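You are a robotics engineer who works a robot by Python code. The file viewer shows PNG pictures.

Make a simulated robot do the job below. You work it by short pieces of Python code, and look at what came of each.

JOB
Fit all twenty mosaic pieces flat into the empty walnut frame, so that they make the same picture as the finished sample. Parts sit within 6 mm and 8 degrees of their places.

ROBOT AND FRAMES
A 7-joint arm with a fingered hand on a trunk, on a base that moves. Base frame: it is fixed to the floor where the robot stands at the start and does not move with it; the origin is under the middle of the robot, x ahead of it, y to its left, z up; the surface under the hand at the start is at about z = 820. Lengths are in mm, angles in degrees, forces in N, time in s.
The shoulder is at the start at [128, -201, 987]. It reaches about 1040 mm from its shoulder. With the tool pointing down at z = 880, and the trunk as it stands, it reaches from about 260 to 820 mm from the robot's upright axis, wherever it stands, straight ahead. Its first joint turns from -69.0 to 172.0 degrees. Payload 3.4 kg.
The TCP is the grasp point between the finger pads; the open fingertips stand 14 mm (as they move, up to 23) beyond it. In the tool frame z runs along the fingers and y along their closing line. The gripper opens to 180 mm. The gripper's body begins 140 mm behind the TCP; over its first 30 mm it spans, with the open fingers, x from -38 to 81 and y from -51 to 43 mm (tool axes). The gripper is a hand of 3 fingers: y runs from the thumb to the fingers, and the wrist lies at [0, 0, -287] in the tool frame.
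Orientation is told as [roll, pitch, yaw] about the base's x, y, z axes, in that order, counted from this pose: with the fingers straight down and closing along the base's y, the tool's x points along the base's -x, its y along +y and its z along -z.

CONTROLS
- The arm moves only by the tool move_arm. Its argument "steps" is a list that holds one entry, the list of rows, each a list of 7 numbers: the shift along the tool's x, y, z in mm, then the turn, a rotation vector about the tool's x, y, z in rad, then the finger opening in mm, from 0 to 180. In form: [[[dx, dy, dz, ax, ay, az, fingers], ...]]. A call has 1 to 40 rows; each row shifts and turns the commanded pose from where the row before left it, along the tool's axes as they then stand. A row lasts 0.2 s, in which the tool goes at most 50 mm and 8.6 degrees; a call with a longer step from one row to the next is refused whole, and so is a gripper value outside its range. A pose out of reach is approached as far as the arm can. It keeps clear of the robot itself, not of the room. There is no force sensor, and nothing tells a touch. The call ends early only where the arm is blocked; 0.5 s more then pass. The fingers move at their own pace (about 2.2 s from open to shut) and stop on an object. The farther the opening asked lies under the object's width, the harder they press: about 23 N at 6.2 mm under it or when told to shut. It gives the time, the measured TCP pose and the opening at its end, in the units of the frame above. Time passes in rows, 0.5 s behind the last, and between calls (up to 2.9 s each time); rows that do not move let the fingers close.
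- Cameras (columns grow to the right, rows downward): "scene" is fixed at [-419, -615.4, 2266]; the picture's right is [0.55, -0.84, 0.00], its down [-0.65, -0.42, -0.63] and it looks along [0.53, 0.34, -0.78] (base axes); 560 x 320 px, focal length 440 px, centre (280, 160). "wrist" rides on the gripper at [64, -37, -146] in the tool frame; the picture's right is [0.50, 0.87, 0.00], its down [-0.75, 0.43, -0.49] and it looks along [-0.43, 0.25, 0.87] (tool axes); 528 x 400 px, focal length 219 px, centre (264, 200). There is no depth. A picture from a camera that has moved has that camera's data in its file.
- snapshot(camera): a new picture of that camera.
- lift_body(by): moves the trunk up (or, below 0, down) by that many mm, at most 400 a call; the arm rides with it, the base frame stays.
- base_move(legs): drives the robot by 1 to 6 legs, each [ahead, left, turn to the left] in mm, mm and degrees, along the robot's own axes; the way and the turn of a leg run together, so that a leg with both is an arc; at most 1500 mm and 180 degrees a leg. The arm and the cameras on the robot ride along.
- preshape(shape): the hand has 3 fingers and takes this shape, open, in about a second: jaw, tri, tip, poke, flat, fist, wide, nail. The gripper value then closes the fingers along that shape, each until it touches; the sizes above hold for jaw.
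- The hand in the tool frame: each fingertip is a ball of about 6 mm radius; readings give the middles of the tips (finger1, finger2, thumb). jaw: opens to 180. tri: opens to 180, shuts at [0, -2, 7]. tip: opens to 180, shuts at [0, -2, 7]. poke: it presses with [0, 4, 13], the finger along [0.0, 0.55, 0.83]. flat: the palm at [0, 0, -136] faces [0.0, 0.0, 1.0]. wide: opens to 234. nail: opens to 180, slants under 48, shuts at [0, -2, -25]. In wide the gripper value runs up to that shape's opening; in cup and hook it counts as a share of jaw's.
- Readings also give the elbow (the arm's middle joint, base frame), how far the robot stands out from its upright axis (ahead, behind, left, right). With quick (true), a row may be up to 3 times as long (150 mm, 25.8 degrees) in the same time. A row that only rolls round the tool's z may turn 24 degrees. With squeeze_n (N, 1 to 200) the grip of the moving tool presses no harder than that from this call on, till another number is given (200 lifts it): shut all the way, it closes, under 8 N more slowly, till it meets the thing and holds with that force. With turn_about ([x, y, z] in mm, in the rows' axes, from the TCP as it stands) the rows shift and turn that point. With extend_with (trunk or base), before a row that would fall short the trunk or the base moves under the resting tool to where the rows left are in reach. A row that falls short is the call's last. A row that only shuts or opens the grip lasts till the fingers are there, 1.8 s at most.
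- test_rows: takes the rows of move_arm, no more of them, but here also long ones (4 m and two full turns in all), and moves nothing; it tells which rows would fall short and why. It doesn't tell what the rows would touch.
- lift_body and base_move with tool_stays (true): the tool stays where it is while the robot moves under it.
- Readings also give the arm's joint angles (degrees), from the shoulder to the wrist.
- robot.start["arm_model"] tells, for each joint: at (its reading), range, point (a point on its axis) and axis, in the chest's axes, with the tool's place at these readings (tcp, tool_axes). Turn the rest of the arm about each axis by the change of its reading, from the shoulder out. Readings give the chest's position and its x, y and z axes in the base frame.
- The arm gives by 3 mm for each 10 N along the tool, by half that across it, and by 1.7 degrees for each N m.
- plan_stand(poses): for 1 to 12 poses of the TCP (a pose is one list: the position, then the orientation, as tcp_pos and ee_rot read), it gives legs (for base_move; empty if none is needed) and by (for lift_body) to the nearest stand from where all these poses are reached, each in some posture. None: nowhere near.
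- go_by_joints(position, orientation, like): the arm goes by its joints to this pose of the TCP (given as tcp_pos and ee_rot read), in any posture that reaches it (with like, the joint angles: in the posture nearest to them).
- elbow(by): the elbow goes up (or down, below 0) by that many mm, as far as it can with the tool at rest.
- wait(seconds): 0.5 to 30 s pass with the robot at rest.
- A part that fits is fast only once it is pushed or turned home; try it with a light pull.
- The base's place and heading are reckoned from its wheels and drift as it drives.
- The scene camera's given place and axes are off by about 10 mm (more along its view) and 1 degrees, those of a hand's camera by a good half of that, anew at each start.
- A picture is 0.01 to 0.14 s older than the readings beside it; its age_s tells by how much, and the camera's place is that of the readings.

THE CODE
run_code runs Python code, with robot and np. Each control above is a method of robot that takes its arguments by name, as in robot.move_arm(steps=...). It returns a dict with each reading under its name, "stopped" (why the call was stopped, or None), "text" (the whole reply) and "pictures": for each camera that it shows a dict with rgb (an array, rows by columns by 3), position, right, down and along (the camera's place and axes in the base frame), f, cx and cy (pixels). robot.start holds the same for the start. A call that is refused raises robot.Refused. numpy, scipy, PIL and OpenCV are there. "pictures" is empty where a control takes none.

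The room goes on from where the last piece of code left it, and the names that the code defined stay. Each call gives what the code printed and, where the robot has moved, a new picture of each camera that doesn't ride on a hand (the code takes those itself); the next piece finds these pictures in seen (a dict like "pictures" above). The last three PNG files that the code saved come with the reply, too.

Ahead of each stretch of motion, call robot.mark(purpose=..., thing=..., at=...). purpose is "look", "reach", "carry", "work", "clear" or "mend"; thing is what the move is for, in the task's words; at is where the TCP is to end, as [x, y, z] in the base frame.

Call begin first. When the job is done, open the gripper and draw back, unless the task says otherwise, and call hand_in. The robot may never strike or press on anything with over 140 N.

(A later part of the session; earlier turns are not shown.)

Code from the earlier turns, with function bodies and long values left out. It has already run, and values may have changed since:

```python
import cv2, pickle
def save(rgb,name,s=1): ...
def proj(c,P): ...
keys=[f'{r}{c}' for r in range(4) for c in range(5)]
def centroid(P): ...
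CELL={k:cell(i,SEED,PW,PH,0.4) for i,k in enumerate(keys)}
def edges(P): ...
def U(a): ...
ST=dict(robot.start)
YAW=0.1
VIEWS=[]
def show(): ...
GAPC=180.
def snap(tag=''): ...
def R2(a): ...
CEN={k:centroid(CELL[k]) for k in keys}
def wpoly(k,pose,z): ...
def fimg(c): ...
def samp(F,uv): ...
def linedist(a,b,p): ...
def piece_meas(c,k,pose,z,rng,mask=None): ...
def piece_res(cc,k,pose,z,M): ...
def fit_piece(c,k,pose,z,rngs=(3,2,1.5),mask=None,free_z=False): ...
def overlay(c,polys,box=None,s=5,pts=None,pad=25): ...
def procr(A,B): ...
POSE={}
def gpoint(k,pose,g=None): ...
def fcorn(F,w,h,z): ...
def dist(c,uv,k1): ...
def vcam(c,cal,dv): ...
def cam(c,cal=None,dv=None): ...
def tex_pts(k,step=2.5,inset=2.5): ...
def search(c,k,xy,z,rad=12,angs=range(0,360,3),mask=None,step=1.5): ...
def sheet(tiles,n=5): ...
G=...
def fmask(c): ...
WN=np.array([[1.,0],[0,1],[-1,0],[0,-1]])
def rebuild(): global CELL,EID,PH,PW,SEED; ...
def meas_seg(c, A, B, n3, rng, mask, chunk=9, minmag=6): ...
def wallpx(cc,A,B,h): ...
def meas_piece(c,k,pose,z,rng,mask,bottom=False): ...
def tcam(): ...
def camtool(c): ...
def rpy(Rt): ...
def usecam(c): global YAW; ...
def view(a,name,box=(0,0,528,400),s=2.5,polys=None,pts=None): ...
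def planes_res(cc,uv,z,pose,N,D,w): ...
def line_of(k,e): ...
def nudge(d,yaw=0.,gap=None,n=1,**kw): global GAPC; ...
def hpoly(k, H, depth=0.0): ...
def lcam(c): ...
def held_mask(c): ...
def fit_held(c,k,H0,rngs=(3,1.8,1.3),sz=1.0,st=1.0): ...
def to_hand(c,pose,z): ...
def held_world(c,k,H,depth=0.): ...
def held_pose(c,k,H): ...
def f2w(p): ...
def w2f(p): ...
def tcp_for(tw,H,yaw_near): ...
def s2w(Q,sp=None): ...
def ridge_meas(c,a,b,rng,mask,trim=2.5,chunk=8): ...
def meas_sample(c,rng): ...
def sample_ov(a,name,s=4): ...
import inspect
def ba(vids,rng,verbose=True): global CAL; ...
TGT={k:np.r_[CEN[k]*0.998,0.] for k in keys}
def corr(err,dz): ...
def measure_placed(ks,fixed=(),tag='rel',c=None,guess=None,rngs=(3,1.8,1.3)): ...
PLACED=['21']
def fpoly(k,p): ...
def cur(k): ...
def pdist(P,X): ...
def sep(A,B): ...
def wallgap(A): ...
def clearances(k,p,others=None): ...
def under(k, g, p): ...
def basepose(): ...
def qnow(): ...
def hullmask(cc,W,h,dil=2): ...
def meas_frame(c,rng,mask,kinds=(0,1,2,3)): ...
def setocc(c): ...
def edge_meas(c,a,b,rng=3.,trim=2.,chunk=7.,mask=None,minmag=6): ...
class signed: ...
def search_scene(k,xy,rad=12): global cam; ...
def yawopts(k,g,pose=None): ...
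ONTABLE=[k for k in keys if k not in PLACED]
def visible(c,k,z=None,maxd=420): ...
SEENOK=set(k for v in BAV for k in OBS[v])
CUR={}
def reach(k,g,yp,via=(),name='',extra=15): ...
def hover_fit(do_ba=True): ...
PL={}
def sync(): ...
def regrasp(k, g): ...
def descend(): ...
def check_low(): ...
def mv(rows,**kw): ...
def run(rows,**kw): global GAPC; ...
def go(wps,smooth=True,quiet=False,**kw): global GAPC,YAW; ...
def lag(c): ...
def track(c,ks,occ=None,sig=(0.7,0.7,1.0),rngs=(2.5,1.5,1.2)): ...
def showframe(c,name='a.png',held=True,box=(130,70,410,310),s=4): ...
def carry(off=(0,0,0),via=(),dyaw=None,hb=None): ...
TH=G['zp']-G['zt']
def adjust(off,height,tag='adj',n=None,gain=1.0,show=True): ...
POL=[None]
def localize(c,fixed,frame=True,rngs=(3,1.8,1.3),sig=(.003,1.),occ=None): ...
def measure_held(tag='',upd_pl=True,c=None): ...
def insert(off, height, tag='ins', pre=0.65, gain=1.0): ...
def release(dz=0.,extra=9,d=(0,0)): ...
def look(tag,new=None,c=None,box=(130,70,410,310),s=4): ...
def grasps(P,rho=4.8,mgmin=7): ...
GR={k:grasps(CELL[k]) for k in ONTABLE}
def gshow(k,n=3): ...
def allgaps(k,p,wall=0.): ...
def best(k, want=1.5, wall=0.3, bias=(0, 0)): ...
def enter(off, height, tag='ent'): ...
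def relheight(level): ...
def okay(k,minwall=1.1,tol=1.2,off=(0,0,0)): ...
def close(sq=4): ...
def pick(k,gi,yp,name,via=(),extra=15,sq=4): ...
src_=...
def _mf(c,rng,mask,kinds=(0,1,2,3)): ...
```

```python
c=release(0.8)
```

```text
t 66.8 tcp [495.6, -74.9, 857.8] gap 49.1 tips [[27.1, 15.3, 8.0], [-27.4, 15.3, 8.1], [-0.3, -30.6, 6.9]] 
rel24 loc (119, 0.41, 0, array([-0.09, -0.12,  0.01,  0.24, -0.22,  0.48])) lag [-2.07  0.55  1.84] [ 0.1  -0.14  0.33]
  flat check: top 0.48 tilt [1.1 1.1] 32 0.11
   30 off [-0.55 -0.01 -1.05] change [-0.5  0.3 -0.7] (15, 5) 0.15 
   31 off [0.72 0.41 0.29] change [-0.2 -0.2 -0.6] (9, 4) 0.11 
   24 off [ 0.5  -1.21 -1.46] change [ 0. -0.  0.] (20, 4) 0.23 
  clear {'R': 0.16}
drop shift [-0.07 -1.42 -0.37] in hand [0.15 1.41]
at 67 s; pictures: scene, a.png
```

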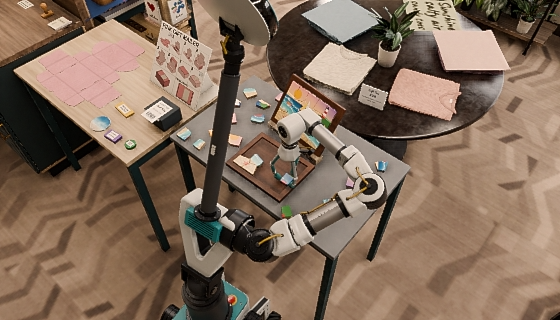

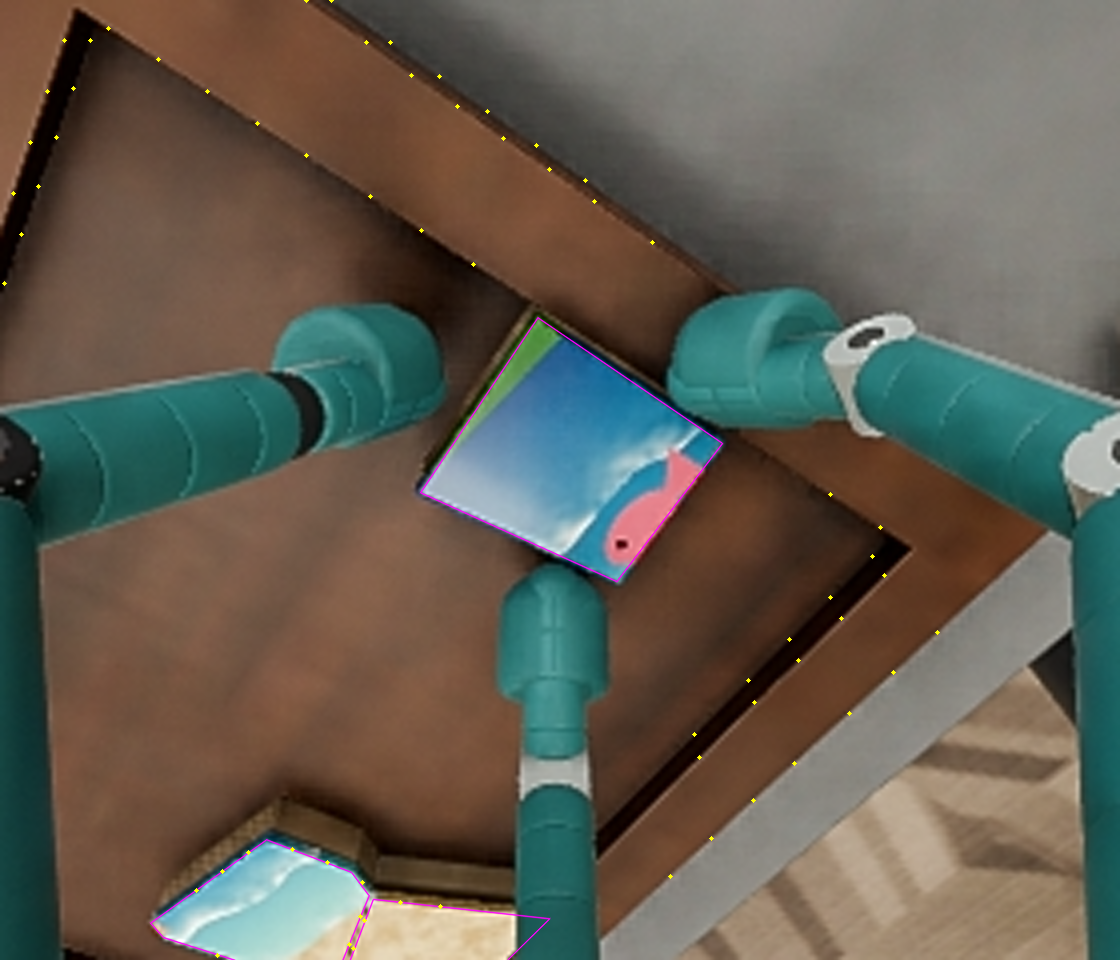

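```python
PL['30']=TGT['30']+[-0.15,0.1,-0.7]; PL['31']=TGT['31']+[0.85,0.55,0.7]; sync()
src_=inspect.getsource(look).replace("ok=v[1]>=8 and v[2]>=3 and v[3]<0.25;","ok=v[1]>=8 and v[2]>=3 and v[3]<0.3 and np.linalg.norm(f2w(PL[o])[:2]-camtool(c)[0][:2])<110;"); LOOK_SRC=src_; exec(src_)
gshow('14',2)
c=pick('14',0,71.8,'green hill, row 2 column 5')
```

```text
14 # 0 th 56 sc 35.7 gap 38.0 [ 27.  -6. -25.] dl 0.0 mg 12.3 gapn 172 under [1, 0, 2] [(231, 71.7, 288.4, 99, -132), (249, 191.7, 48.4, -21, 108), (369, 311.7, 168.4, -141, -12)]
14 # 13 th 118 sc 47.7 gap 41.5 [-35.  33.   2.] dl 0.0 mg 7.2 gapn 188 under [0, 2, 1] [(289, 13.7, 230.4, 158, -74), (311, 253.7, 110.4, -82, 46)]
rows 7 err [ 0.6 -1.4  0.7] -0.2 t 68.8 gap 53.8 q [147.2, 56.3, -96.3, 134.5, -59.4, 93.3, 96.3]
14 search [-1.  0.  2.] [0.74 0.59]
['14'] (79, 0.43, 2, array([-0.15, -0.03, -0.12, -0.42,  1.15,  0.16]))
n 893 682 121 med [0.49, 0.34, 0.41] out [22, 2, 0] cal [ 0.34 -0.27  0.03] [-2.492  1.825 -0.195 -0.   ] sd [0.05 0.06 0.08] [0.3  0.44 0.7 ]
{'F': ([521.38, 26.42, -97.58], [0.35, 0.33, 0.08]), 'fi': ([252.09, 185.77], [0.33, 0.24]), 'fo': ([293.89, 228.25], [0.37, 0.29]), 'zr': (841.3, 0.65), 'zf': (832.56, 0.66), 'zt': (822.37, 0.65), 'zp': (836.49, 0.65), 'zq': (848.21, 0.66), 'g': (0.73, 0.06), 'bias': (0.11, 0.03), 'P': ([251.08, 184.76], [0.57, 0.43])} max seed move 3.1
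low (62, 0.43, 2, array([-0.15,  0.2 ,  0.16,  1.25, -0.77,  1.6 ])) offset in hand [ 0.72  0.98 -1.99 -0.36] tips z [7.8 7.5 7.2]
corrected on closing
t 71.7 tcp [362.6, -151.1, 838.2] gap 36.8 tips [[19.9, 12.1, 7.4], [-21.1, 12.4, 7.0], [-0.8, -25.3, 7.0]] 
held [  5.59  -1.62  -6.17 -24.32  -0.87   1.38] vs plan [ 2.8  -0.41 -1.17  1.68 -0.87  1.38] 29 0.13
at 72 s; pictures: scene, a.png, g.png
```

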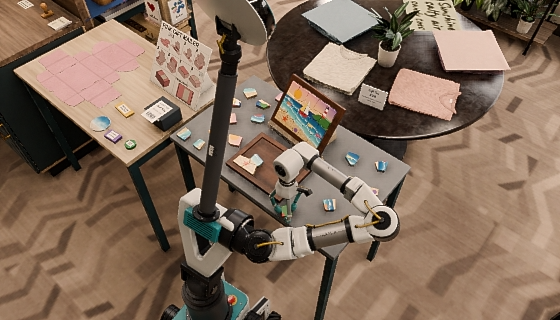

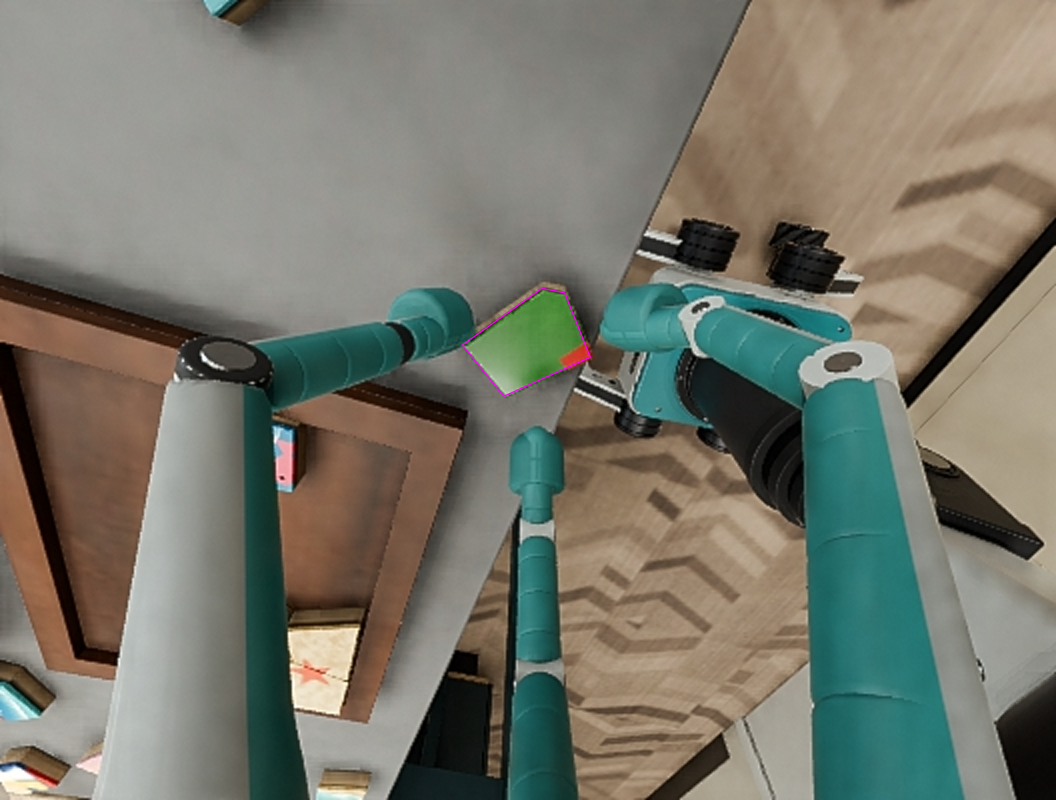

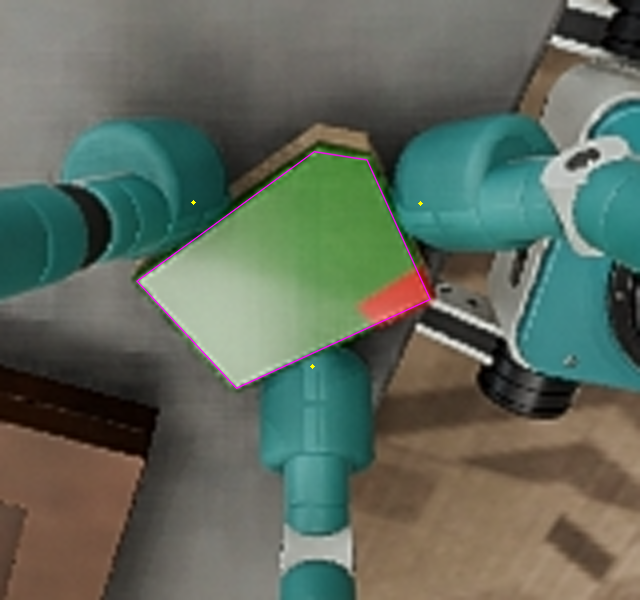

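```python
c=carry(off=(-1.0,1.0,0),dyaw=288)
```

```text
rows 31 err [ 0.7  0.4 -1.5] -0.2 t 78.6 gap 35.9 q [126.1, 36.1, -82.2, 103.9, -74.4, 102.7, -126.4]
over loc (89, 0.39, 0, array([ 0.06, -0.17,  0.02, -0.45, -1.55,  1.14])) lag [-1.94  0.11  1.58] [-0.13 -0.22  0.45] 
  H [  5.29  -1.66  -5.69 -25.5   -0.84  -0.65] dH [-0.3 -0.   0.5 -1.2] 30 0.15 
  off nominal [-1.16  0.52 -1.1 ] height 15.9 clear {'24': 2.83, 'R': 2.32} 
  nbr change {'24': ([-0.1, -0.0, 1.1], 16)}
at 79 s; pictures: scene, a.png
```

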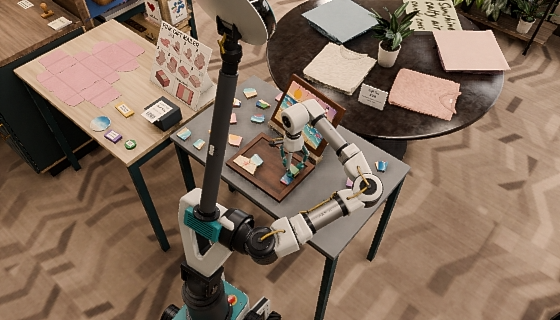

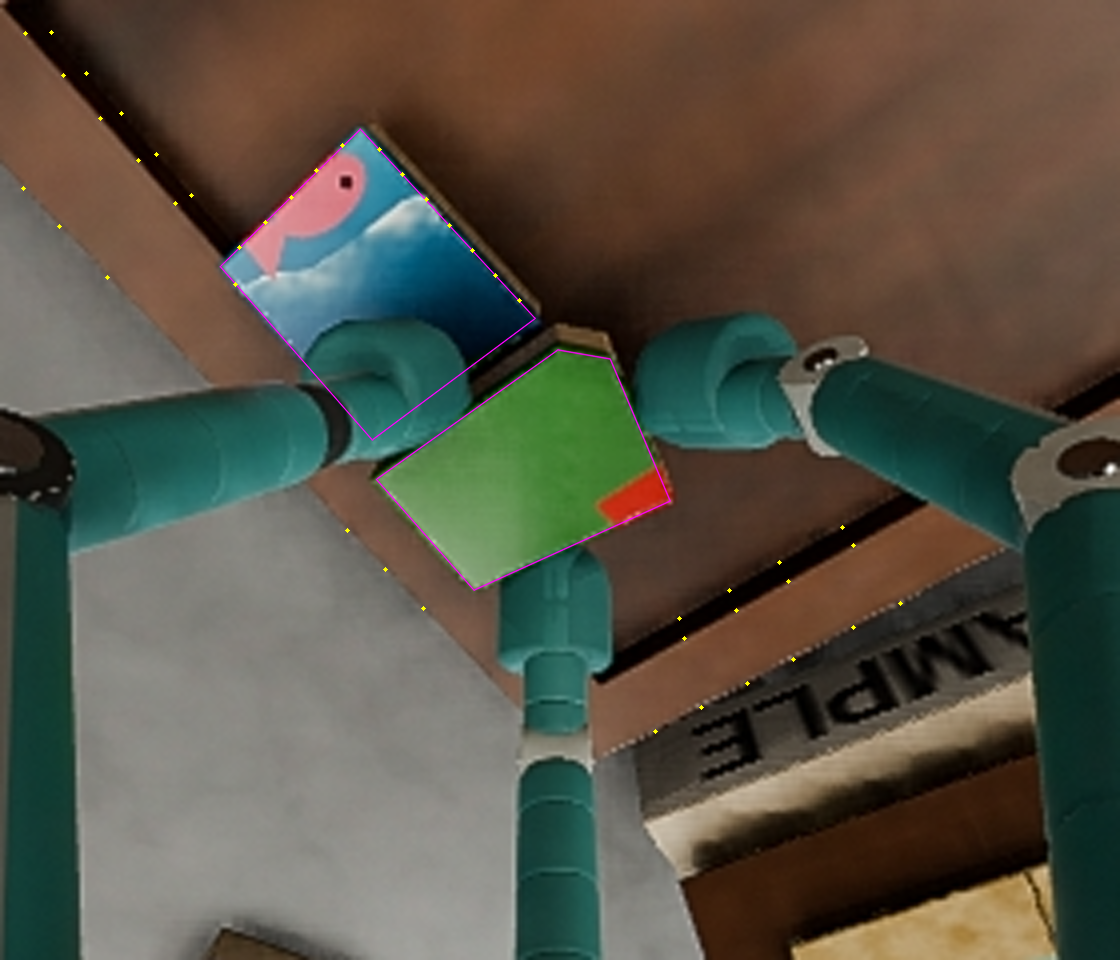

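```python
o=(-0.6,0.,0); c=insert(o,relheight(2)+0.4,pre=0.5)
def hand_h(): return camtool(VIEWS[-1])[0][2]
def finish(o,level,minwall=1.3,tol=1.3):
    k=CUR['k']; base=[G['zq']-TH,G['zr'],G['zq']][level]; m=hand_h()-base; print('tcp over support',round(m,1))
    if okay(k,minwall,tol,o) and 14.6<m<17.8: return release()
    print('not released')
c=finish(o,2)
```

```text
t 79.6 tcp [533.4, -70.6, 864.3] gap 35.9 tips [[20.1, 12.4, 8.3], [-21.3, 12.1, 8.1], [-0.8, -25.3, 7.0]] 
ins loc (83, 0.39, 0, array([ 0.1 , -0.04, -0.04, -0.67, -0.99,  0.21])) lag [-2.21  0.34  1.16] [-0.06 -0.06  0.32] 
  H [  5.27  -1.67  -5.61 -26.03  -1.37  -1.22] dH [-0.  -0.   0.1 -0.5] 29 0.16 
  off nominal [-0.73 -0.42 -0.65] height 10.0 clear {'24': 2.04, 'R': 2.01} 
  nbr change {'24': ([-0.0, -0.2, 0.7], 17)}
  cmd [-0.69 -0.48 -5.54] got [-0.99 -0.24 -5.95]
tcp over support 15.6
t 80.9 tcp [533.4, -70.7, 864.3] gap 43.8 tips [[25.2, 14.5, 8.4], [-25.3, 15.4, 8.1], [-0.7, -29.3, 6.6]] 
rel14 loc (87, 0.37, 0, array([ 0.11, -0.09, -0.04, -0.83, -1.16,  0.  ])) lag [-2.33  0.09  1.01] [-0.06 -0.11  0.33]
  flat check: top 4.41 tilt [-6.2 -7.4] 29 0.09
   14 off [ 3.25 -0.46  1.29] change [ 0. -0.  0.] (11, 3) 0.18 
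  clear {'24': 1.86, 'R': -2.2}
drop shift [ 3.98 -0.04  1.94] in hand [ 3.59 -1.72]
at 81 s; pictures: scene, a.png
```

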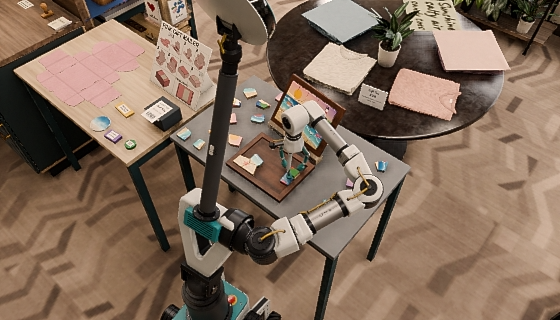

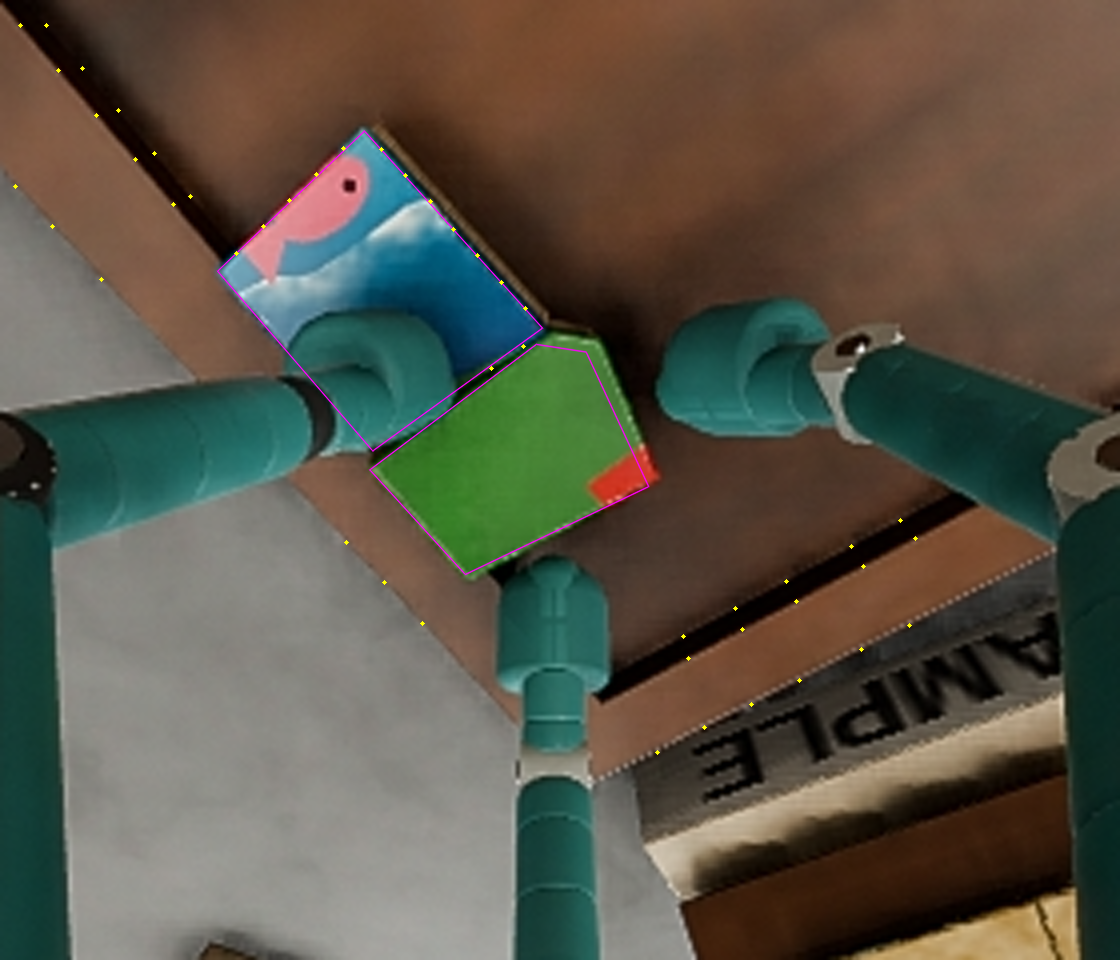

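```python
c=VIEWS[-1]; H=to_hand(c,f2w(TGT['14']+[1,0,0]),G['zq']+4); H[4:]=[-6,-7]
with signed(): H,n,e=fit_held(c,'14',H,rngs=(3,1.8,1.3),sz=3,st=8)
def toF(W): return np.c_[(W[:,:2]-G['F'][:2])@R2(G['F'][2]),W[:,2]]
print(H.round(2),n,e); print(toF(held_world(c,'14',H)).round(1)); print(toF(held_world(c,'14',H,TH)).round(1), G['fi']/2)
def tipsF(c=None):
    c=c or VIEWS[-1]; P,Rt=camtool(c); return toF(P+c['tips']@Rt.T)
print(tipsF().round(1))
save(overlay(c,[held_world(c,'14',H)],box=[200,130,330,240],s=7),'a.png')
```

```text
[  5.04  -3.2  -10.77 -26.25  -6.35  -7.47] 29 0.08934509190228934
[[123.7   5.6 857.6]
 [124.3  37.2 856.2]
 [ 80.8  43.3 848.8]
 [ 74.3  11.9 849.2]
 [ 80.9   4.9 850.7]]
[[126.    4.9 843.7]
 [126.6  36.5 842.3]
 [ 83.1  42.6 834.9]
 [ 76.6  11.2 835.3]
 [ 83.2   4.3 836.7]] [126.04526061  92.8852541 ]
[[ 65.   26.4 855.4]
 [110.3  48.8 855.4]
 [107.2  -2.1 857.1]]
at 81 s; pictures: a.png
```

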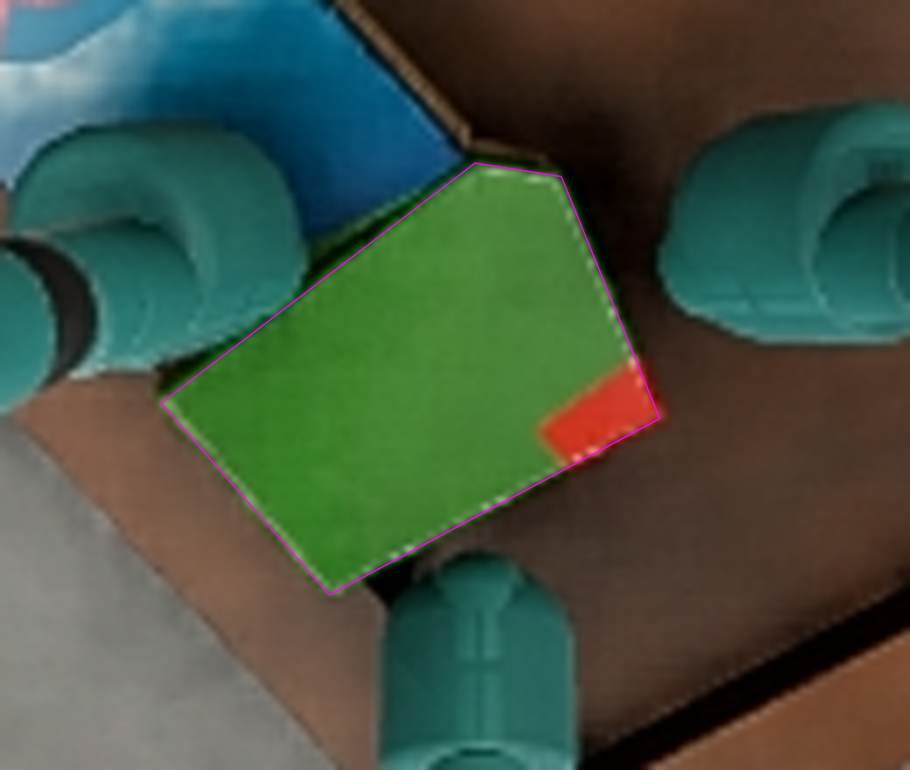

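```python
def Fv(d): return np.r_[R2(G['F'][2])@np.array(d[:2],float),d[2] if len(d)>2 else 0.]
usecam(c); P=np.array(ST['tcp_pos']); t=tipsF()[2]
A=P+Fv([135-t[0],26-t[1],855.3-t[2]]); B=P+Fv([126.7-t[0],26-t[1],855.3-t[2]])
robot.mark(purpose='mend',thing='mosaic piece (green hill, row 2 column 5)',at=[float(v) for v in B])
go([(P[0],P[1],P[2]+11,YAW,GAPC,8),(A[0],A[1],P[2]+11,YAW,GAPC,14),(*A,YAW,GAPC,6)])
c=snap('push0'); setocc(c); print(localize(c,['24p'],rngs=(4,2,1.3))); print(tipsF().round(1))
with signed(): H,n,e=fit_held(c,'14',to_hand(c,f2w(TGT['14']+[0.5,0,0]),G['zq']+4.4)+[0,0,0,0,-6.3,-7.4],rngs=(3,1.8,1.3),sz=1,st=1)
save(overlay(c,[held_world(c,'14',H)],box=[130,70,410,310],s=4,pts=proj(tcam(),c['tips'])),'a.png')
```

```text
rows 8 err [ 2.   0.3 -1.1] -0.2 t 83.0 gap 43.4 q [124.5, 39.6, -82.2, 101.8, -76.9, 103.6, -133.2]
(94, 0.25, 0, array([-0.03,  0.03, -0.1 , -0.22, -0.23,  0.14]))
[[ 93.2  55.7 852.4]
 [138.4  77.  853.1]
 [135.3  27.2 854.4]]
at 83 s; pictures: scene, a.png
```

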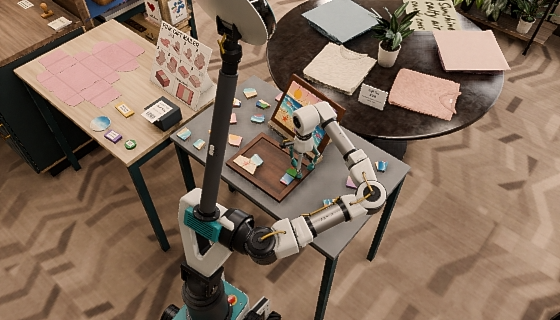

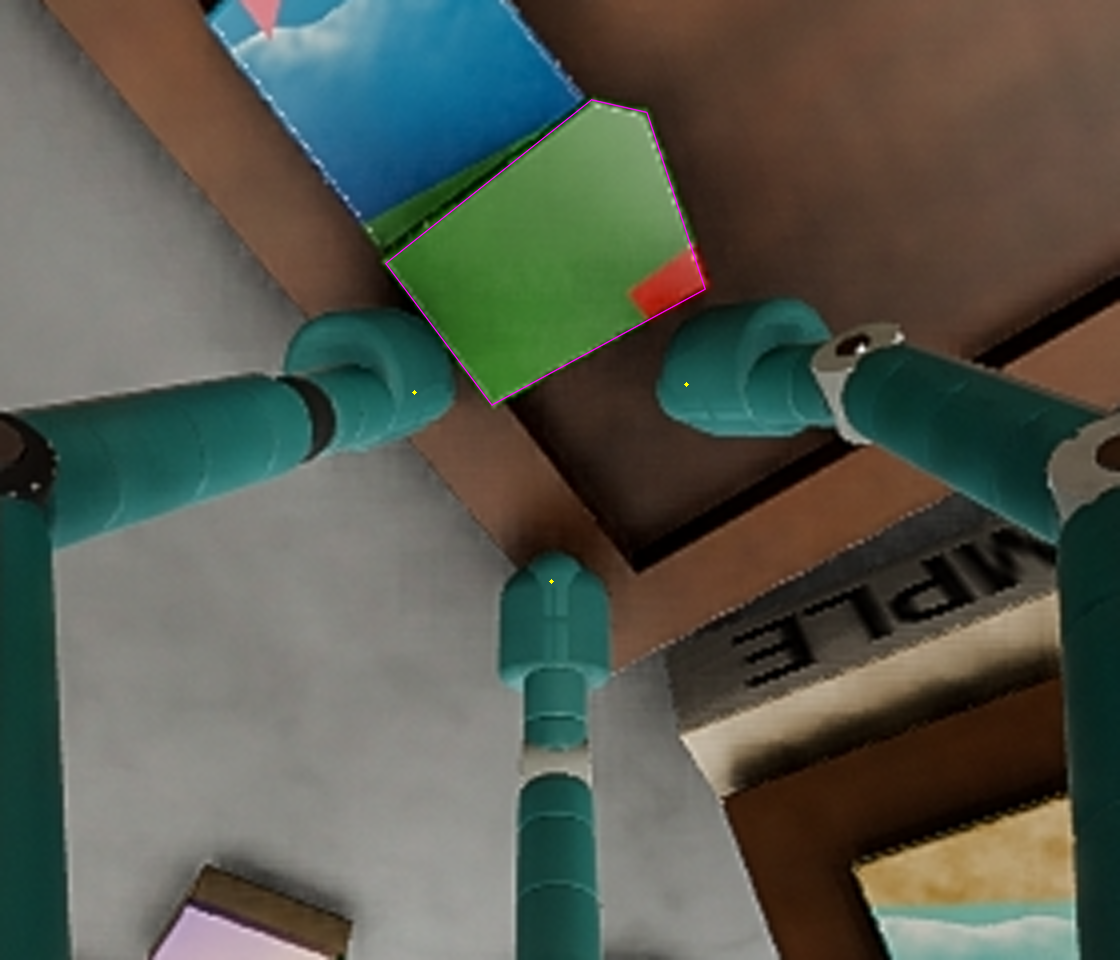

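```python
run(nudge(Fv([-6.3,-1,0.8]),n=2))
PL['14']=TGT['14']+[0.5,-0.5,0]; sync(); c=look('push1',new='14'); print(tipsF().round(1))
```

```text
t 83.8 tcp [556.0, -95.2, 862.1] gap 43.4 tips [[25.2, 14.5, 8.4], [-24.8, 14.4, 7.8], [-0.7, -29.3, 6.6]] 
push1 loc (97, 0.3, 0, array([-0.01, -0.05,  0.01, -1.22,  0.46, -0.1 ])) lag [-1.94 -0.75  0.4 ] [-0.25 -0.03  0.27]
  flat check: top -0.2 tilt [-1.9  2.7] 31 0.15
   14 off [-1.1  -0.85 -1.92] change [-0.  0. -0.] (20, 4) 0.24 
  clear {'24': 1.16, 'R': 2.08}
[[ 87.5  53.9 853.5]
 [132.8  75.2 854.2]
 [129.7  25.4 855.5]]
at 84 s; pictures: scene, a.png
```

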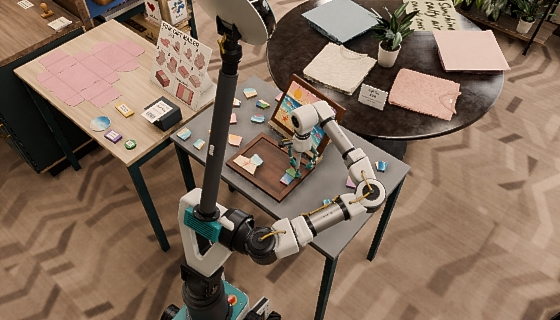

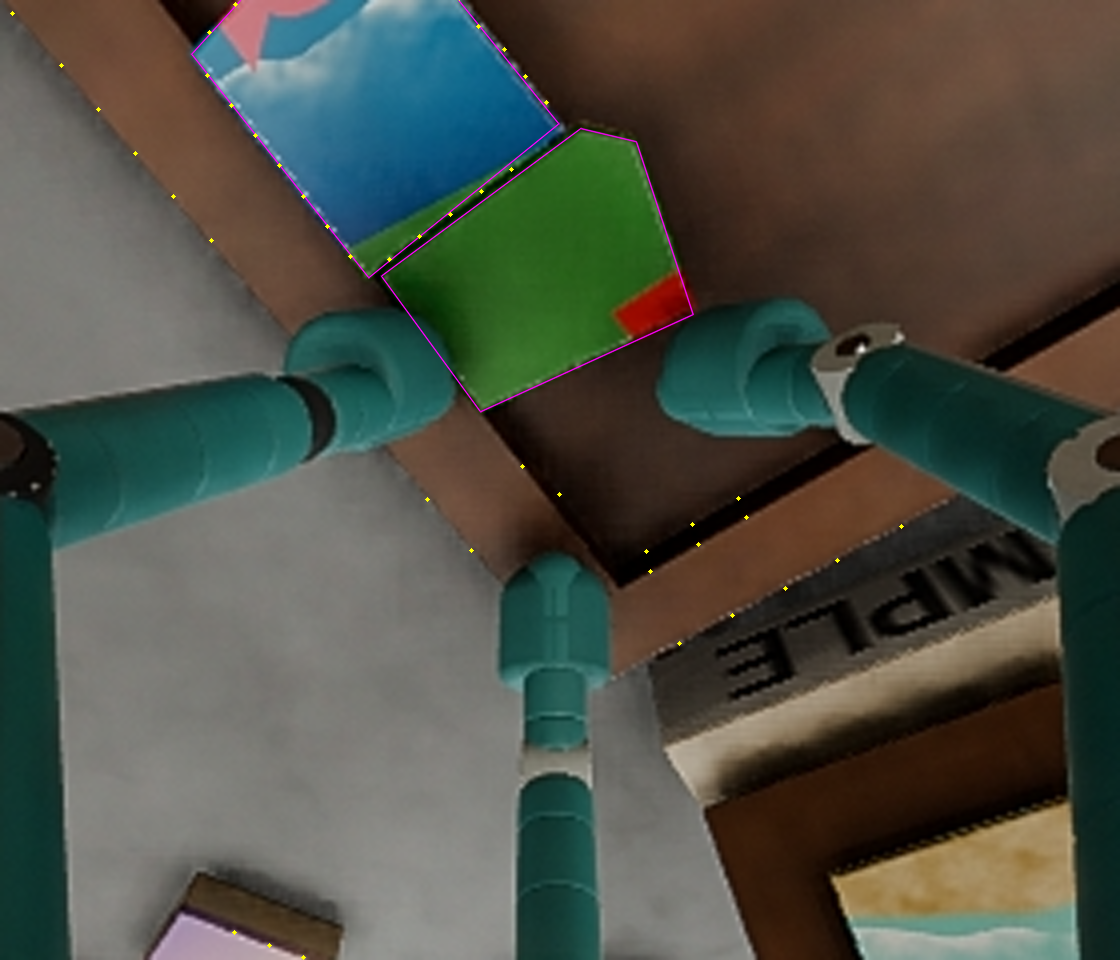

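```python
def contact(P,c,u,rho):
    t,n,L,d=edges(P); den=n@u
    r=np.where(den>1e-6,(d+rho-n@c)/np.maximum(den,1e-6),1e9); j=r.argmin(); s=(c+r[j]*u-P[j])@t[j]; N=len(P)
    # way to the nearest edge that this finger could not hold on
    def way(step,s0):
        i=j; w=s0
        for _ in range(2):
            i=(i+step)%N
            if n[i]@u<np.cos(np.radians(36)): break
            w+=L[i]
        return w
    return r[j],j,min(way(-1,s),way(1,L[j]-s)),np.degrees(np.arctan2(u[0]*n[j,1]-u[1]*n[j,0],den[j]))
def grasps(P,rho=4.8,mgmin=7):
    res=[]; g0=centroid(P); t,n,L,d=edges(P)
    for th in range(0,120,2):
      us=np.array([U(th+120*i) for i in range(3)])
      for dl in [(0,0,0)]+[tuple(3.*(np.arange(3)==i)) for i in range(3)]:
        c=g0.copy(); dl=np.array(dl,float); den=us@n.T
        for it in range(25):
            r=np.where(den>1e-6,(d+rho-n@c)/np.maximum(den,1e-6),1e9).min(1)+dl; c=c+0.55*(r-r.mean())@us
        C=[contact(P,c,u,rho) for u in us]; r=np.array([x[0] for x in C])+dl
        if np.ptp(r)>0.3: continue
        ang=np.array([x[3] for x in C]); mg=min(x[2] for x in C); nn=n[[x[1] for x in C]]
        if dl.any():
            i=dl.argmax()
            if nn[(i+1)%3]@nn[(i+2)%3]>-0.95: continue
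        na=np.sort(np.degrees(np.arctan2(nn[:,1],nn[:,0]))); df=np.diff(np.r_[na,na[0]+360]); gapn=df.max(); wide=(na[df.argmax()]+gapn/2)%360
        sc=np.abs(ang).max()+1.0*abs(ang.mean())+6*max(0,mgmin-mg)+0.3*np.linalg.norm(c-g0)+0.5*max(0,gapn-145)+dl.max()
        res.append(dict(sc=sc,th=th,c=c,r=r.mean(),ang=ang,mg=mg,gapn=gapn,wide=wide,off=np.linalg.norm(c-g0),dl=dl))
    return sorted(res,key=lambda g:g['sc'])
GR={k:grasps(CELL[k]) for k in ONTABLE}
def gshow(k,n=3):
    last=[]
    for i,g in enumerate(GR[k]):
        if all(abs((g['th']-t+60)%120-60)>10 for t in last):
            last.append(g['th']); print(k,'#',i,'th',g['th'],'sc',round(g['sc'],1),'gap',round(2*(g['r']-6),1),g['ang'].round(0),'dl',g['dl'].max(),'mg',round(g['mg'],1),'gapn',round(g['gapn']),'to',round(g['wide']),'under',under(k,g,TGT[k]),yawopts(k,g)[0][:3] if k in POSE else '')
            if len(last)>=n: break
def gdraw(sel,name='b.png'):
    im=np.full((860,1150,3),255,np.uint8); tp=lambda p:(int(575+p[0]*3.8),int(430-p[1]*3.8))
    cv2.rectangle(im,tp(-G['fi']/2),tp(G['fi']/2),(120,60,0),2)
    for k in keys:
        if k in PLACED: cv2.fillPoly(im,[np.array([tp(p) for p in fpoly(k,PL[k])])],(200,200,200))
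        cv2.polylines(im,[np.array([tp(p) for p in CELL[k]])],True,(0,0,0),1); cv2.putText(im,k,tp(CEN[k]),0,0.6,(0,0,255),2)
    for (k,gi),col in zip(sel,[(255,0,0),(0,150,0),(0,0,255),(200,0,200),(0,150,150),(200,120,0)]*4):
        g=GR[k][gi]
        for i in range(3): u=U(g['th']+120*i); X=g['c']+(g['r']-g['dl'][i])*u; cv2.circle(im,tp(X),18,col,2); cv2.line(im,tp(g['c']),tp(X),col,1)
    save(im,name)
for k in('10','11','04','23','32'): gshow(k,3)
gdraw([(k,0) for k in('10','11','04','23','32')])
```

```text
10 # 0 th 46 sc 15.2 gap 47.1 [  0.  14. -13.] dl 0.0 mg 8.6 gapn 134 to 340 under [0, 1, 2] [(101, 232.6, 278.4, -95, -115), (221, 112.6, 158.4, 25, 5), (341, -7.4, 38.4, 145, 125)]
10 # 1 th 58 sc 37.5 gap 46.1 [ 23.   2. -25.] dl 0.0 mg 10.5 gapn 168 to 357 under [0, 1, 2] [(89, 244.6, 290.4, -107, -127), (209, 124.6, 170.4, 13, -7), (329, 4.6, 50.4, 133, 113)]
10 # 18 th 88 sc 56.4 gap 49.4 [ -7. -28.  -5.] dl 0.0 mg 4.7 gapn 143 to 251 under [0, 1, 2] [(59, 274.6, 320.4, -136, -156), (179, 154.6, 200.4, -16, -36), (299, 34.6, 80.4, 104, 84)]
11 # 0 th 2 sc 22.5 gap 40.5 [ 15. -15.  14.] dl 0.0 mg 12.4 gapn 149 to 181 under [0, 0, 2] [(173, 235.0, 114.4, -139, 49), (532, -5.0, 234.4, 101, -71)]
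11 # 11 th 14 sc 43.5 gap 40.9 [  3. -27.   2.] dl 0.0 mg 6.1 gapn 149 to 181 under [0, 0, 2] [(161, 247.0, 126.4, -150, 37), (281, 127.0, 6.4, -30, 157), (520, 7.0, 246.4, 90, -83)]
11 # 12 th 110 sc 46.1 gap 42.4 [-3. 26. 27.] dl 0.0 mg 11.5 gapn 149 to 181 under [0, 2, 0] [(185, 223.0, 102.4, -127, 61), (544, -17.0, 222.4, 113, -59)]
04 # 0 th 118 sc 49.4 gap 51.8 [-28.  25.   2.] dl 3.0 mg 6.4 gapn 173 to 176 under [1, 2, 1] [(297, 193.6, -9.6, -73, 160), (371, 73.6, 230.4, 47, -80)]
04 # 5 th 88 sc 56.3 gap 51.9 [  2. -24.  32.] dl 3.0 mg 6.6 gapn 176 to 272 under [1, 0, 1] [(401, 43.6, 200.4, 77, -50)]
04 # 14 th 100 sc 63.3 gap 51.1 [-10. -13.  20.] dl 0.0 mg 0.8 gapn 153 to 283 under [1, 2, 1] [(389, 55.6, 212.4, 65, -62)]
23 # 0 th 116 sc 13.8 gap 45.1 [-12.   5.  11.] dl 0.0 mg 14.2 gapn 137 to 173 under [0, 0, 2] [(59, 230.6, 228.4, -117, -64), (179, 110.6, 108.4, 3, 56)]
23 # 11 th 62 sc 34.1 gap 59.7 [-17.   4.   8.] dl 0.0 mg 4.7 gapn 141 to 115 under [2, 0, 0] [(113, 176.6, 174.4, -63, -9), (233, 56.6, 54.4, 57, 111)]
23 # 12 th 8 sc 35.5 gap 46.1 [ -1. -24.  -7.] dl 0.0 mg 11.4 gapn 137 to 173 under [2, 0, 0] [(47, 242.6, 240.4, -129, -76), (167, 122.6, 120.4, -9, 44)]
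32 # 0 th 96 sc 29.4 gap 40.1 [-14. -13.  22.] dl 0.0 mg 17.8 gapn 155 to 281 under [0, 2, 0] [(199, 203.7, 88.4, -94, 86), (449, 83.7, 328.4, 26, -154), (569, -36.3, 208.4, 146, -34)]
32 # 10 th 108 sc 45.1 gap 41.3 [-26. -25.  10.] dl 0.0 mg 12.8 gapn 155 to 281 under [2, 2, 0] [(187, 215.7, 100.4, -105, 74), (557, -24.3, 220.4, 135, -46)]
32 # 13 th 84 sc 51.0 gap 41.3 [-2. -1. 34.] dl 0.0 mg 12.7 gapn 155 to 281 under [0, 2, 1] [(211, 191.7, 76.4, -82, 98), (461, 71.7, 316.4, 38, -142), (581, -48.3, 196.4, 158, -22)]
at 84 s; pictures: b.png
```

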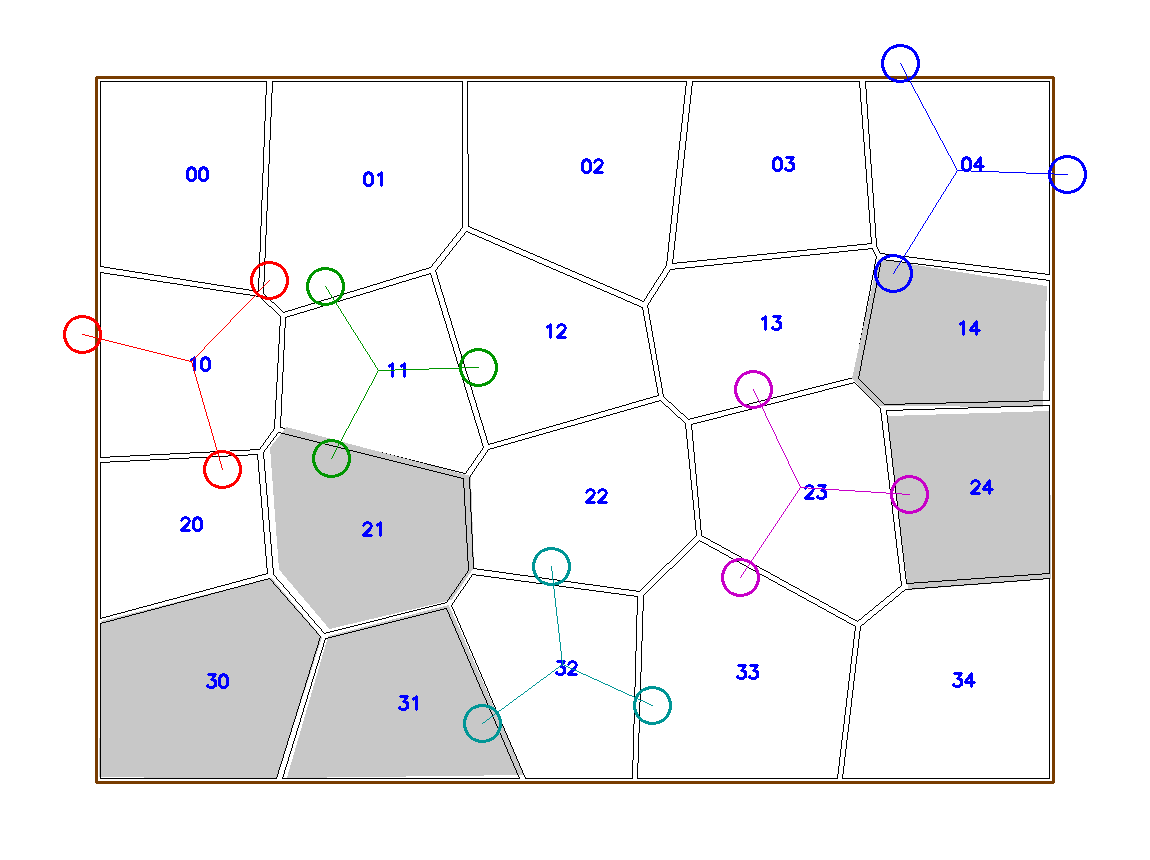

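```python
def fdist(k,g,p):
    out=[]
    for i in range(3):
        u=U(g['th']+120*i+p[2]); c0=R2(p[2])@(g['c']-CEN[k])+p[:2]; X=np.array([c0+u*(g['r']+dr) for dr in(7,12,16)])
        out.append(round(float(min([pdist(fpoly(o,PL[o]),X).min() for o in PLACED if o!=k])),1))
    return out
for i,g in enumerate(GR['10']):
    if 28<=g['th']<=52: print(i,g['th'],g['ang'].round(0),round(g['mg'],1),round(g['gapn']),g['dl'],fdist('10',g,TGT['10']+[0,1,0]))
```

```text
0 46 [  0.  14. -13.] 8.6 134 [0. 0. 0.] [44.6, 64.8, 9.5]
10 52 [ 29.   8. -19.] 8.0 168 [0. 0. 0.] [45.8, 62.6, 4.8]
13 52 [ 29.   8. -19.] 10.5 168 [0. 3. 0.] [46.3, 65.4, 7.4]
14 50 [ 31.  10. -17.] 7.2 168 [0. 0. 0.] [45.4, 63.3, 6.3]
17 50 [ 31.  10. -17.] 9.7 168 [0. 3. 0.] [45.9, 66.1, 8.9]
22 48 [ 33.  12. -15.] 8.8 168 [0. 3. 0.] [45.6, 66.8, 10.4]
24 48 [ 33.  12. -15.] 6.3 168 [0. 0. 0.] [45.1, 64.1, 7.8]
28 30 [16. 30.  3.] 4.6 134 [0. 0. 0.] [39.6, 71.0, 18.4]
30 32 [14. 28.  1.] 3.9 134 [0. 0. 0.] [40.2, 70.1, 18.0]
31 34 [12. 26. -1.] 3.1 134 [0. 0. 0.] [40.9, 69.3, 17.6]
32 46 [ 35.  14. -13.] 7.9 168 [0. 3. 0.] [45.2, 67.5, 11.9]
33 36 [10. 24. -3.] 2.4 134 [0. 0. 0.] [41.5, 68.5, 17.3]
35 38 [ 8. 22. -5.] 1.7 134 [0. 0. 0.] [42.1, 67.7, 16.7]
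36 40 [ 6. 20. -7.] 1.0 134 [0. 0. 0.] [42.7, 67.0, 14.9]
37 42 [ 4. 18. -9.] 0.3 134 [0. 0. 0.] [43.4, 66.2, 13.1]
38 44 [  2.  16. -11.] -0.4 134 [0. 0. 0.] [44.0, 65.5, 11.3]
41 28 [18. 32.  5.] 4.7 134 [0. 0. 0.] [39.0, 71.8, 18.8]
43 44 [ 37.  16. -11.] 7.0 168 [0. 3. 0.] [44.9, 68.3, 13.4]
48 42 [39. 18. -9.] 6.1 168 [0. 3. 0.] [44.6, 69.2, 15.0]
at 84 s; pictures: none, as the robot has not moved
```

```python
def custom(k,th,j,frac=0.5,fi=0):
    P=CELL[k]; t,n,L,d=edges(P); us=[U(th+120*i) for i in range(3)]; X=P[j]+t[j]*L[j]*frac+n[j]*4.8
    def rr(s): return np.array([contact(P,X-us[fi]*s,u,4.8)[0] for u in us])
    s=min(np.arange(20,40,0.1),key=lambda s:np.ptp(rr(s))); c=X-us[fi]*s; r=rr(s); C=[contact(P,c,u,4.8) for u in us]
    return dict(th=th,c=c,r=r.max(),dl=r.max()-r,ang=np.array([x[3] for x in C]),mg=min(x[2] for x in C),fixed=True)
j=EID['10'].index(keys.index('01'))
for th in(38,40,42,44,46):
    g=custom('10',th,j); print(th,g['dl'].round(1),g['ang'].round(0),round(g['r'],1),fdist('10',g,TGT['10']+[0,1,0]))
```

```text
38 [0.  0.  2.8] [ 8. 22. -5.] 30.7 [40.9, 66.8, 14.0]
40 [0.  0.  3.9] [ 6. 20. -7.] 30.9 [41.0, 65.8, 12.7]
42 [0.  0.  4.9] [ 4. 18. -9.] 31.1 [41.2, 64.7, 11.3]
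44 [0.1 0.  6. ] [  2.  16. -11.] 31.4 [41.4, 63.7, 9.5]
46 [0.1 0.  7.2] [  0.  14. -13.] 31.7 [41.6, 62.8, 7.3]
at 84 s; pictures: none, as the robot has not moved
```

```python
print(yawopts('10',GR['10'][31]))
def pick(k,gi,yp,name,via=(),extra=15,sq=4,tol=2.2):
    c=reach(k,GR[k][gi],yp,via,name,extra); CUR['tol']=tol
    if c is None: return
    sync(); d=descend()
    if np.linalg.norm(d[:2])<4.5 and abs(d[2])<3.5: return close(sq)
c=pick('10',31,220.6,'orange fish, row 2 column 1',tol=1.3)
```

```text
([(113, 220.6, 266.4, -84, -104), (233, 100.6, 146.4, 36, 16), (353, -19.4, 26.4, 156, 136)], 0.0, 0.0)
rows 11 err [-0.1  1.6  1.1] -0.1 t 86.6 gap 64.3 q [132.2, 68.6, -87.9, 114.6, -73.6, 106.3, -82.1]
10 search [ 0. -2.  0.] [0.97 0.89]
['04', '10'] (32, 0.2, 0, array([ 0.11,  0.1 , -0.11,  0.85,  1.06, -0.49]))
n 933 682 121 med [0.49, 0.34, 0.41] out [21, 2, 0] cal [ 0.35 -0.29  0.04] [-2.375  1.659 -0.268 -0.   ] sd [0.05 0.06 0.07] [0.27 0.43 0.69]
{'F': ([521.34, 26.27, -97.59], [0.33, 0.32, 0.07]), 'fi': ([252.17, 185.82], [0.32, 0.24]), 'fo': ([293.98, 228.31], [0.37, 0.29]), 'zr': (841.29, 0.65), 'zf': (832.55, 0.66), 'zt': (822.37, 0.65), 'zp': (836.48, 0.65), 'zq': (848.2, 0.66), 'g': (0.73, 0.06), 'bias': (0.11, 0.03), 'P': ([251.13, 184.76], [0.57, 0.42])} max seed move 3.1
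low (41, 0.38, 0, array([ 0.07,  0.18, -0.1 , -0.58, -0.67, -0.06])) offset in hand [-0.04 -1.    1.16 -0.02] tips z [8.  8.  6.8]
corrected on closing
t 89.4 tcp [487.0, -276.4, 841.8] gap 48.1 tips [[25.0, 14.4, 6.8], [-26.1, 15.1, 7.2], [0.1, -30.2, 7.1]] 
held [ 0.89 -3.02 -5.56 -6.13  0.96  0.49] vs plan [ 0.72  0.7  -0.56 -2.13  0.96  0.49] 33 0.1
at 89 s; pictures: scene, a.png, g.png
```

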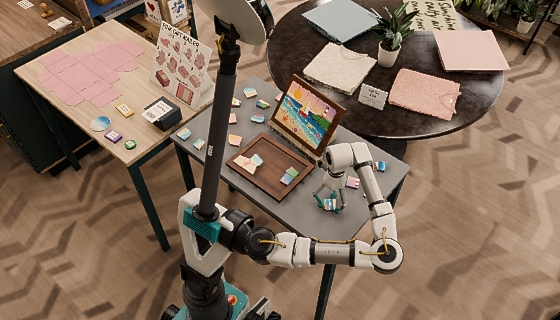

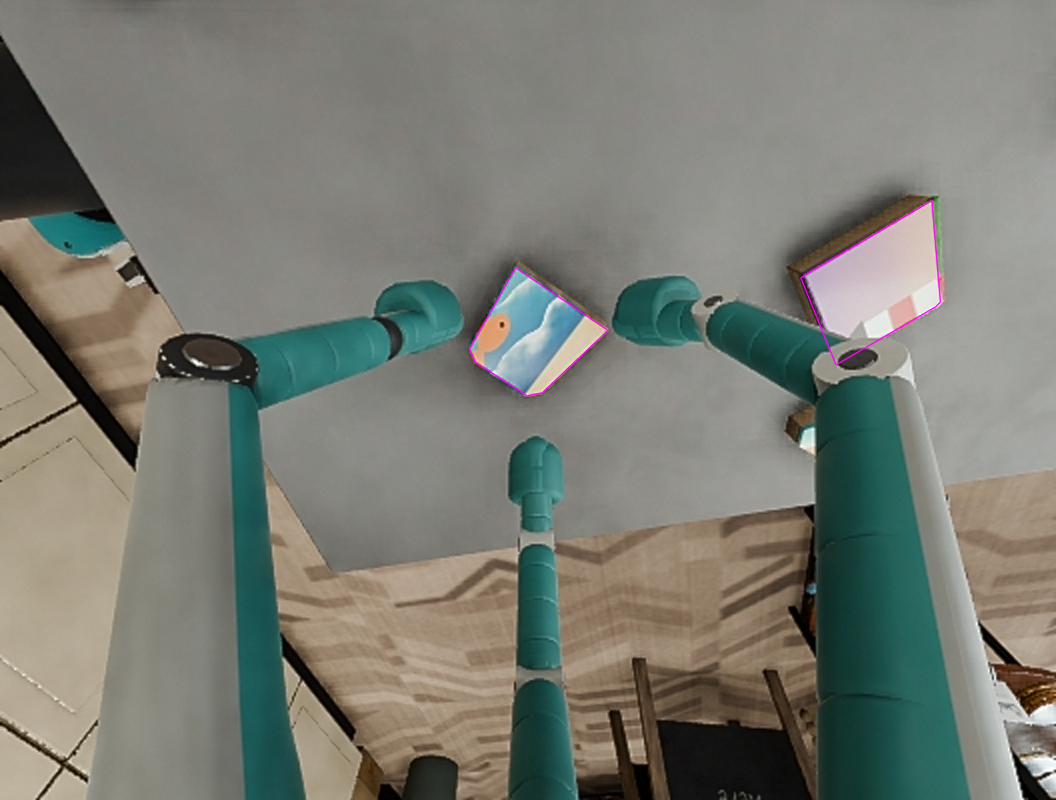

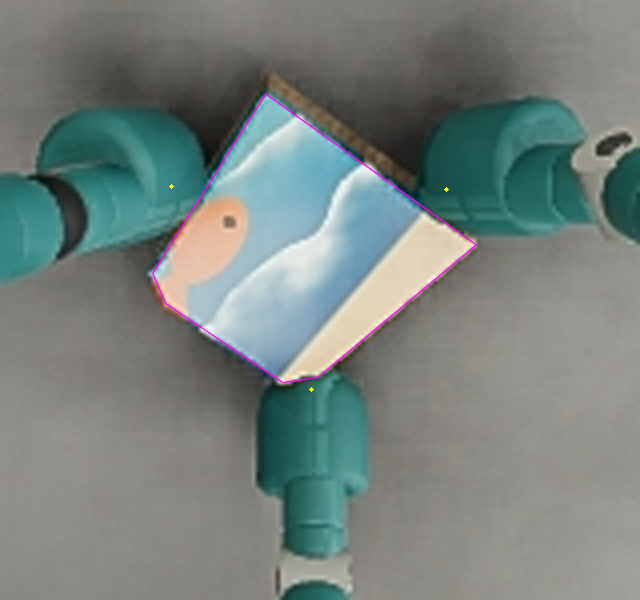

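```python
c=carry(off=(1.2,1.5,0),dyaw=268,hb=16.5)
print(clearances('10',TGT['10']+[0,0.8,0]))
```

```text
rows 16 err [ 2.4 -0.4 -0.1] -0.0 t 93.1 gap 48.0 q [127.9, 7.9, -87.3, 81.6, -74.4, 97.4, -103.6]
over loc (122, 0.33, 2, array([-0.04,  0.07, -0.01,  0.52,  0.05, -0.59])) lag [-3.3  -0.36  1.94] [-0.15  0.03  0.55] 
  H [ 0.87 -2.67 -5.08 -6.92  0.43  0.08] dH [-0.   0.4  0.5 -0.8] 33 0.13 
  off nominal [ 2.07  3.81 -0.56] height 16.9 clear {'21': 2.74, 'L': 3.3} 
  nbr change {'21': ([0.1, -0.0, 0.2], 9), '30': ([0.1, 0.2, -0.2], 30)}
{'21': 2.51, 'L': 1.45}
at 93 s; pictures: scene, a.png
```

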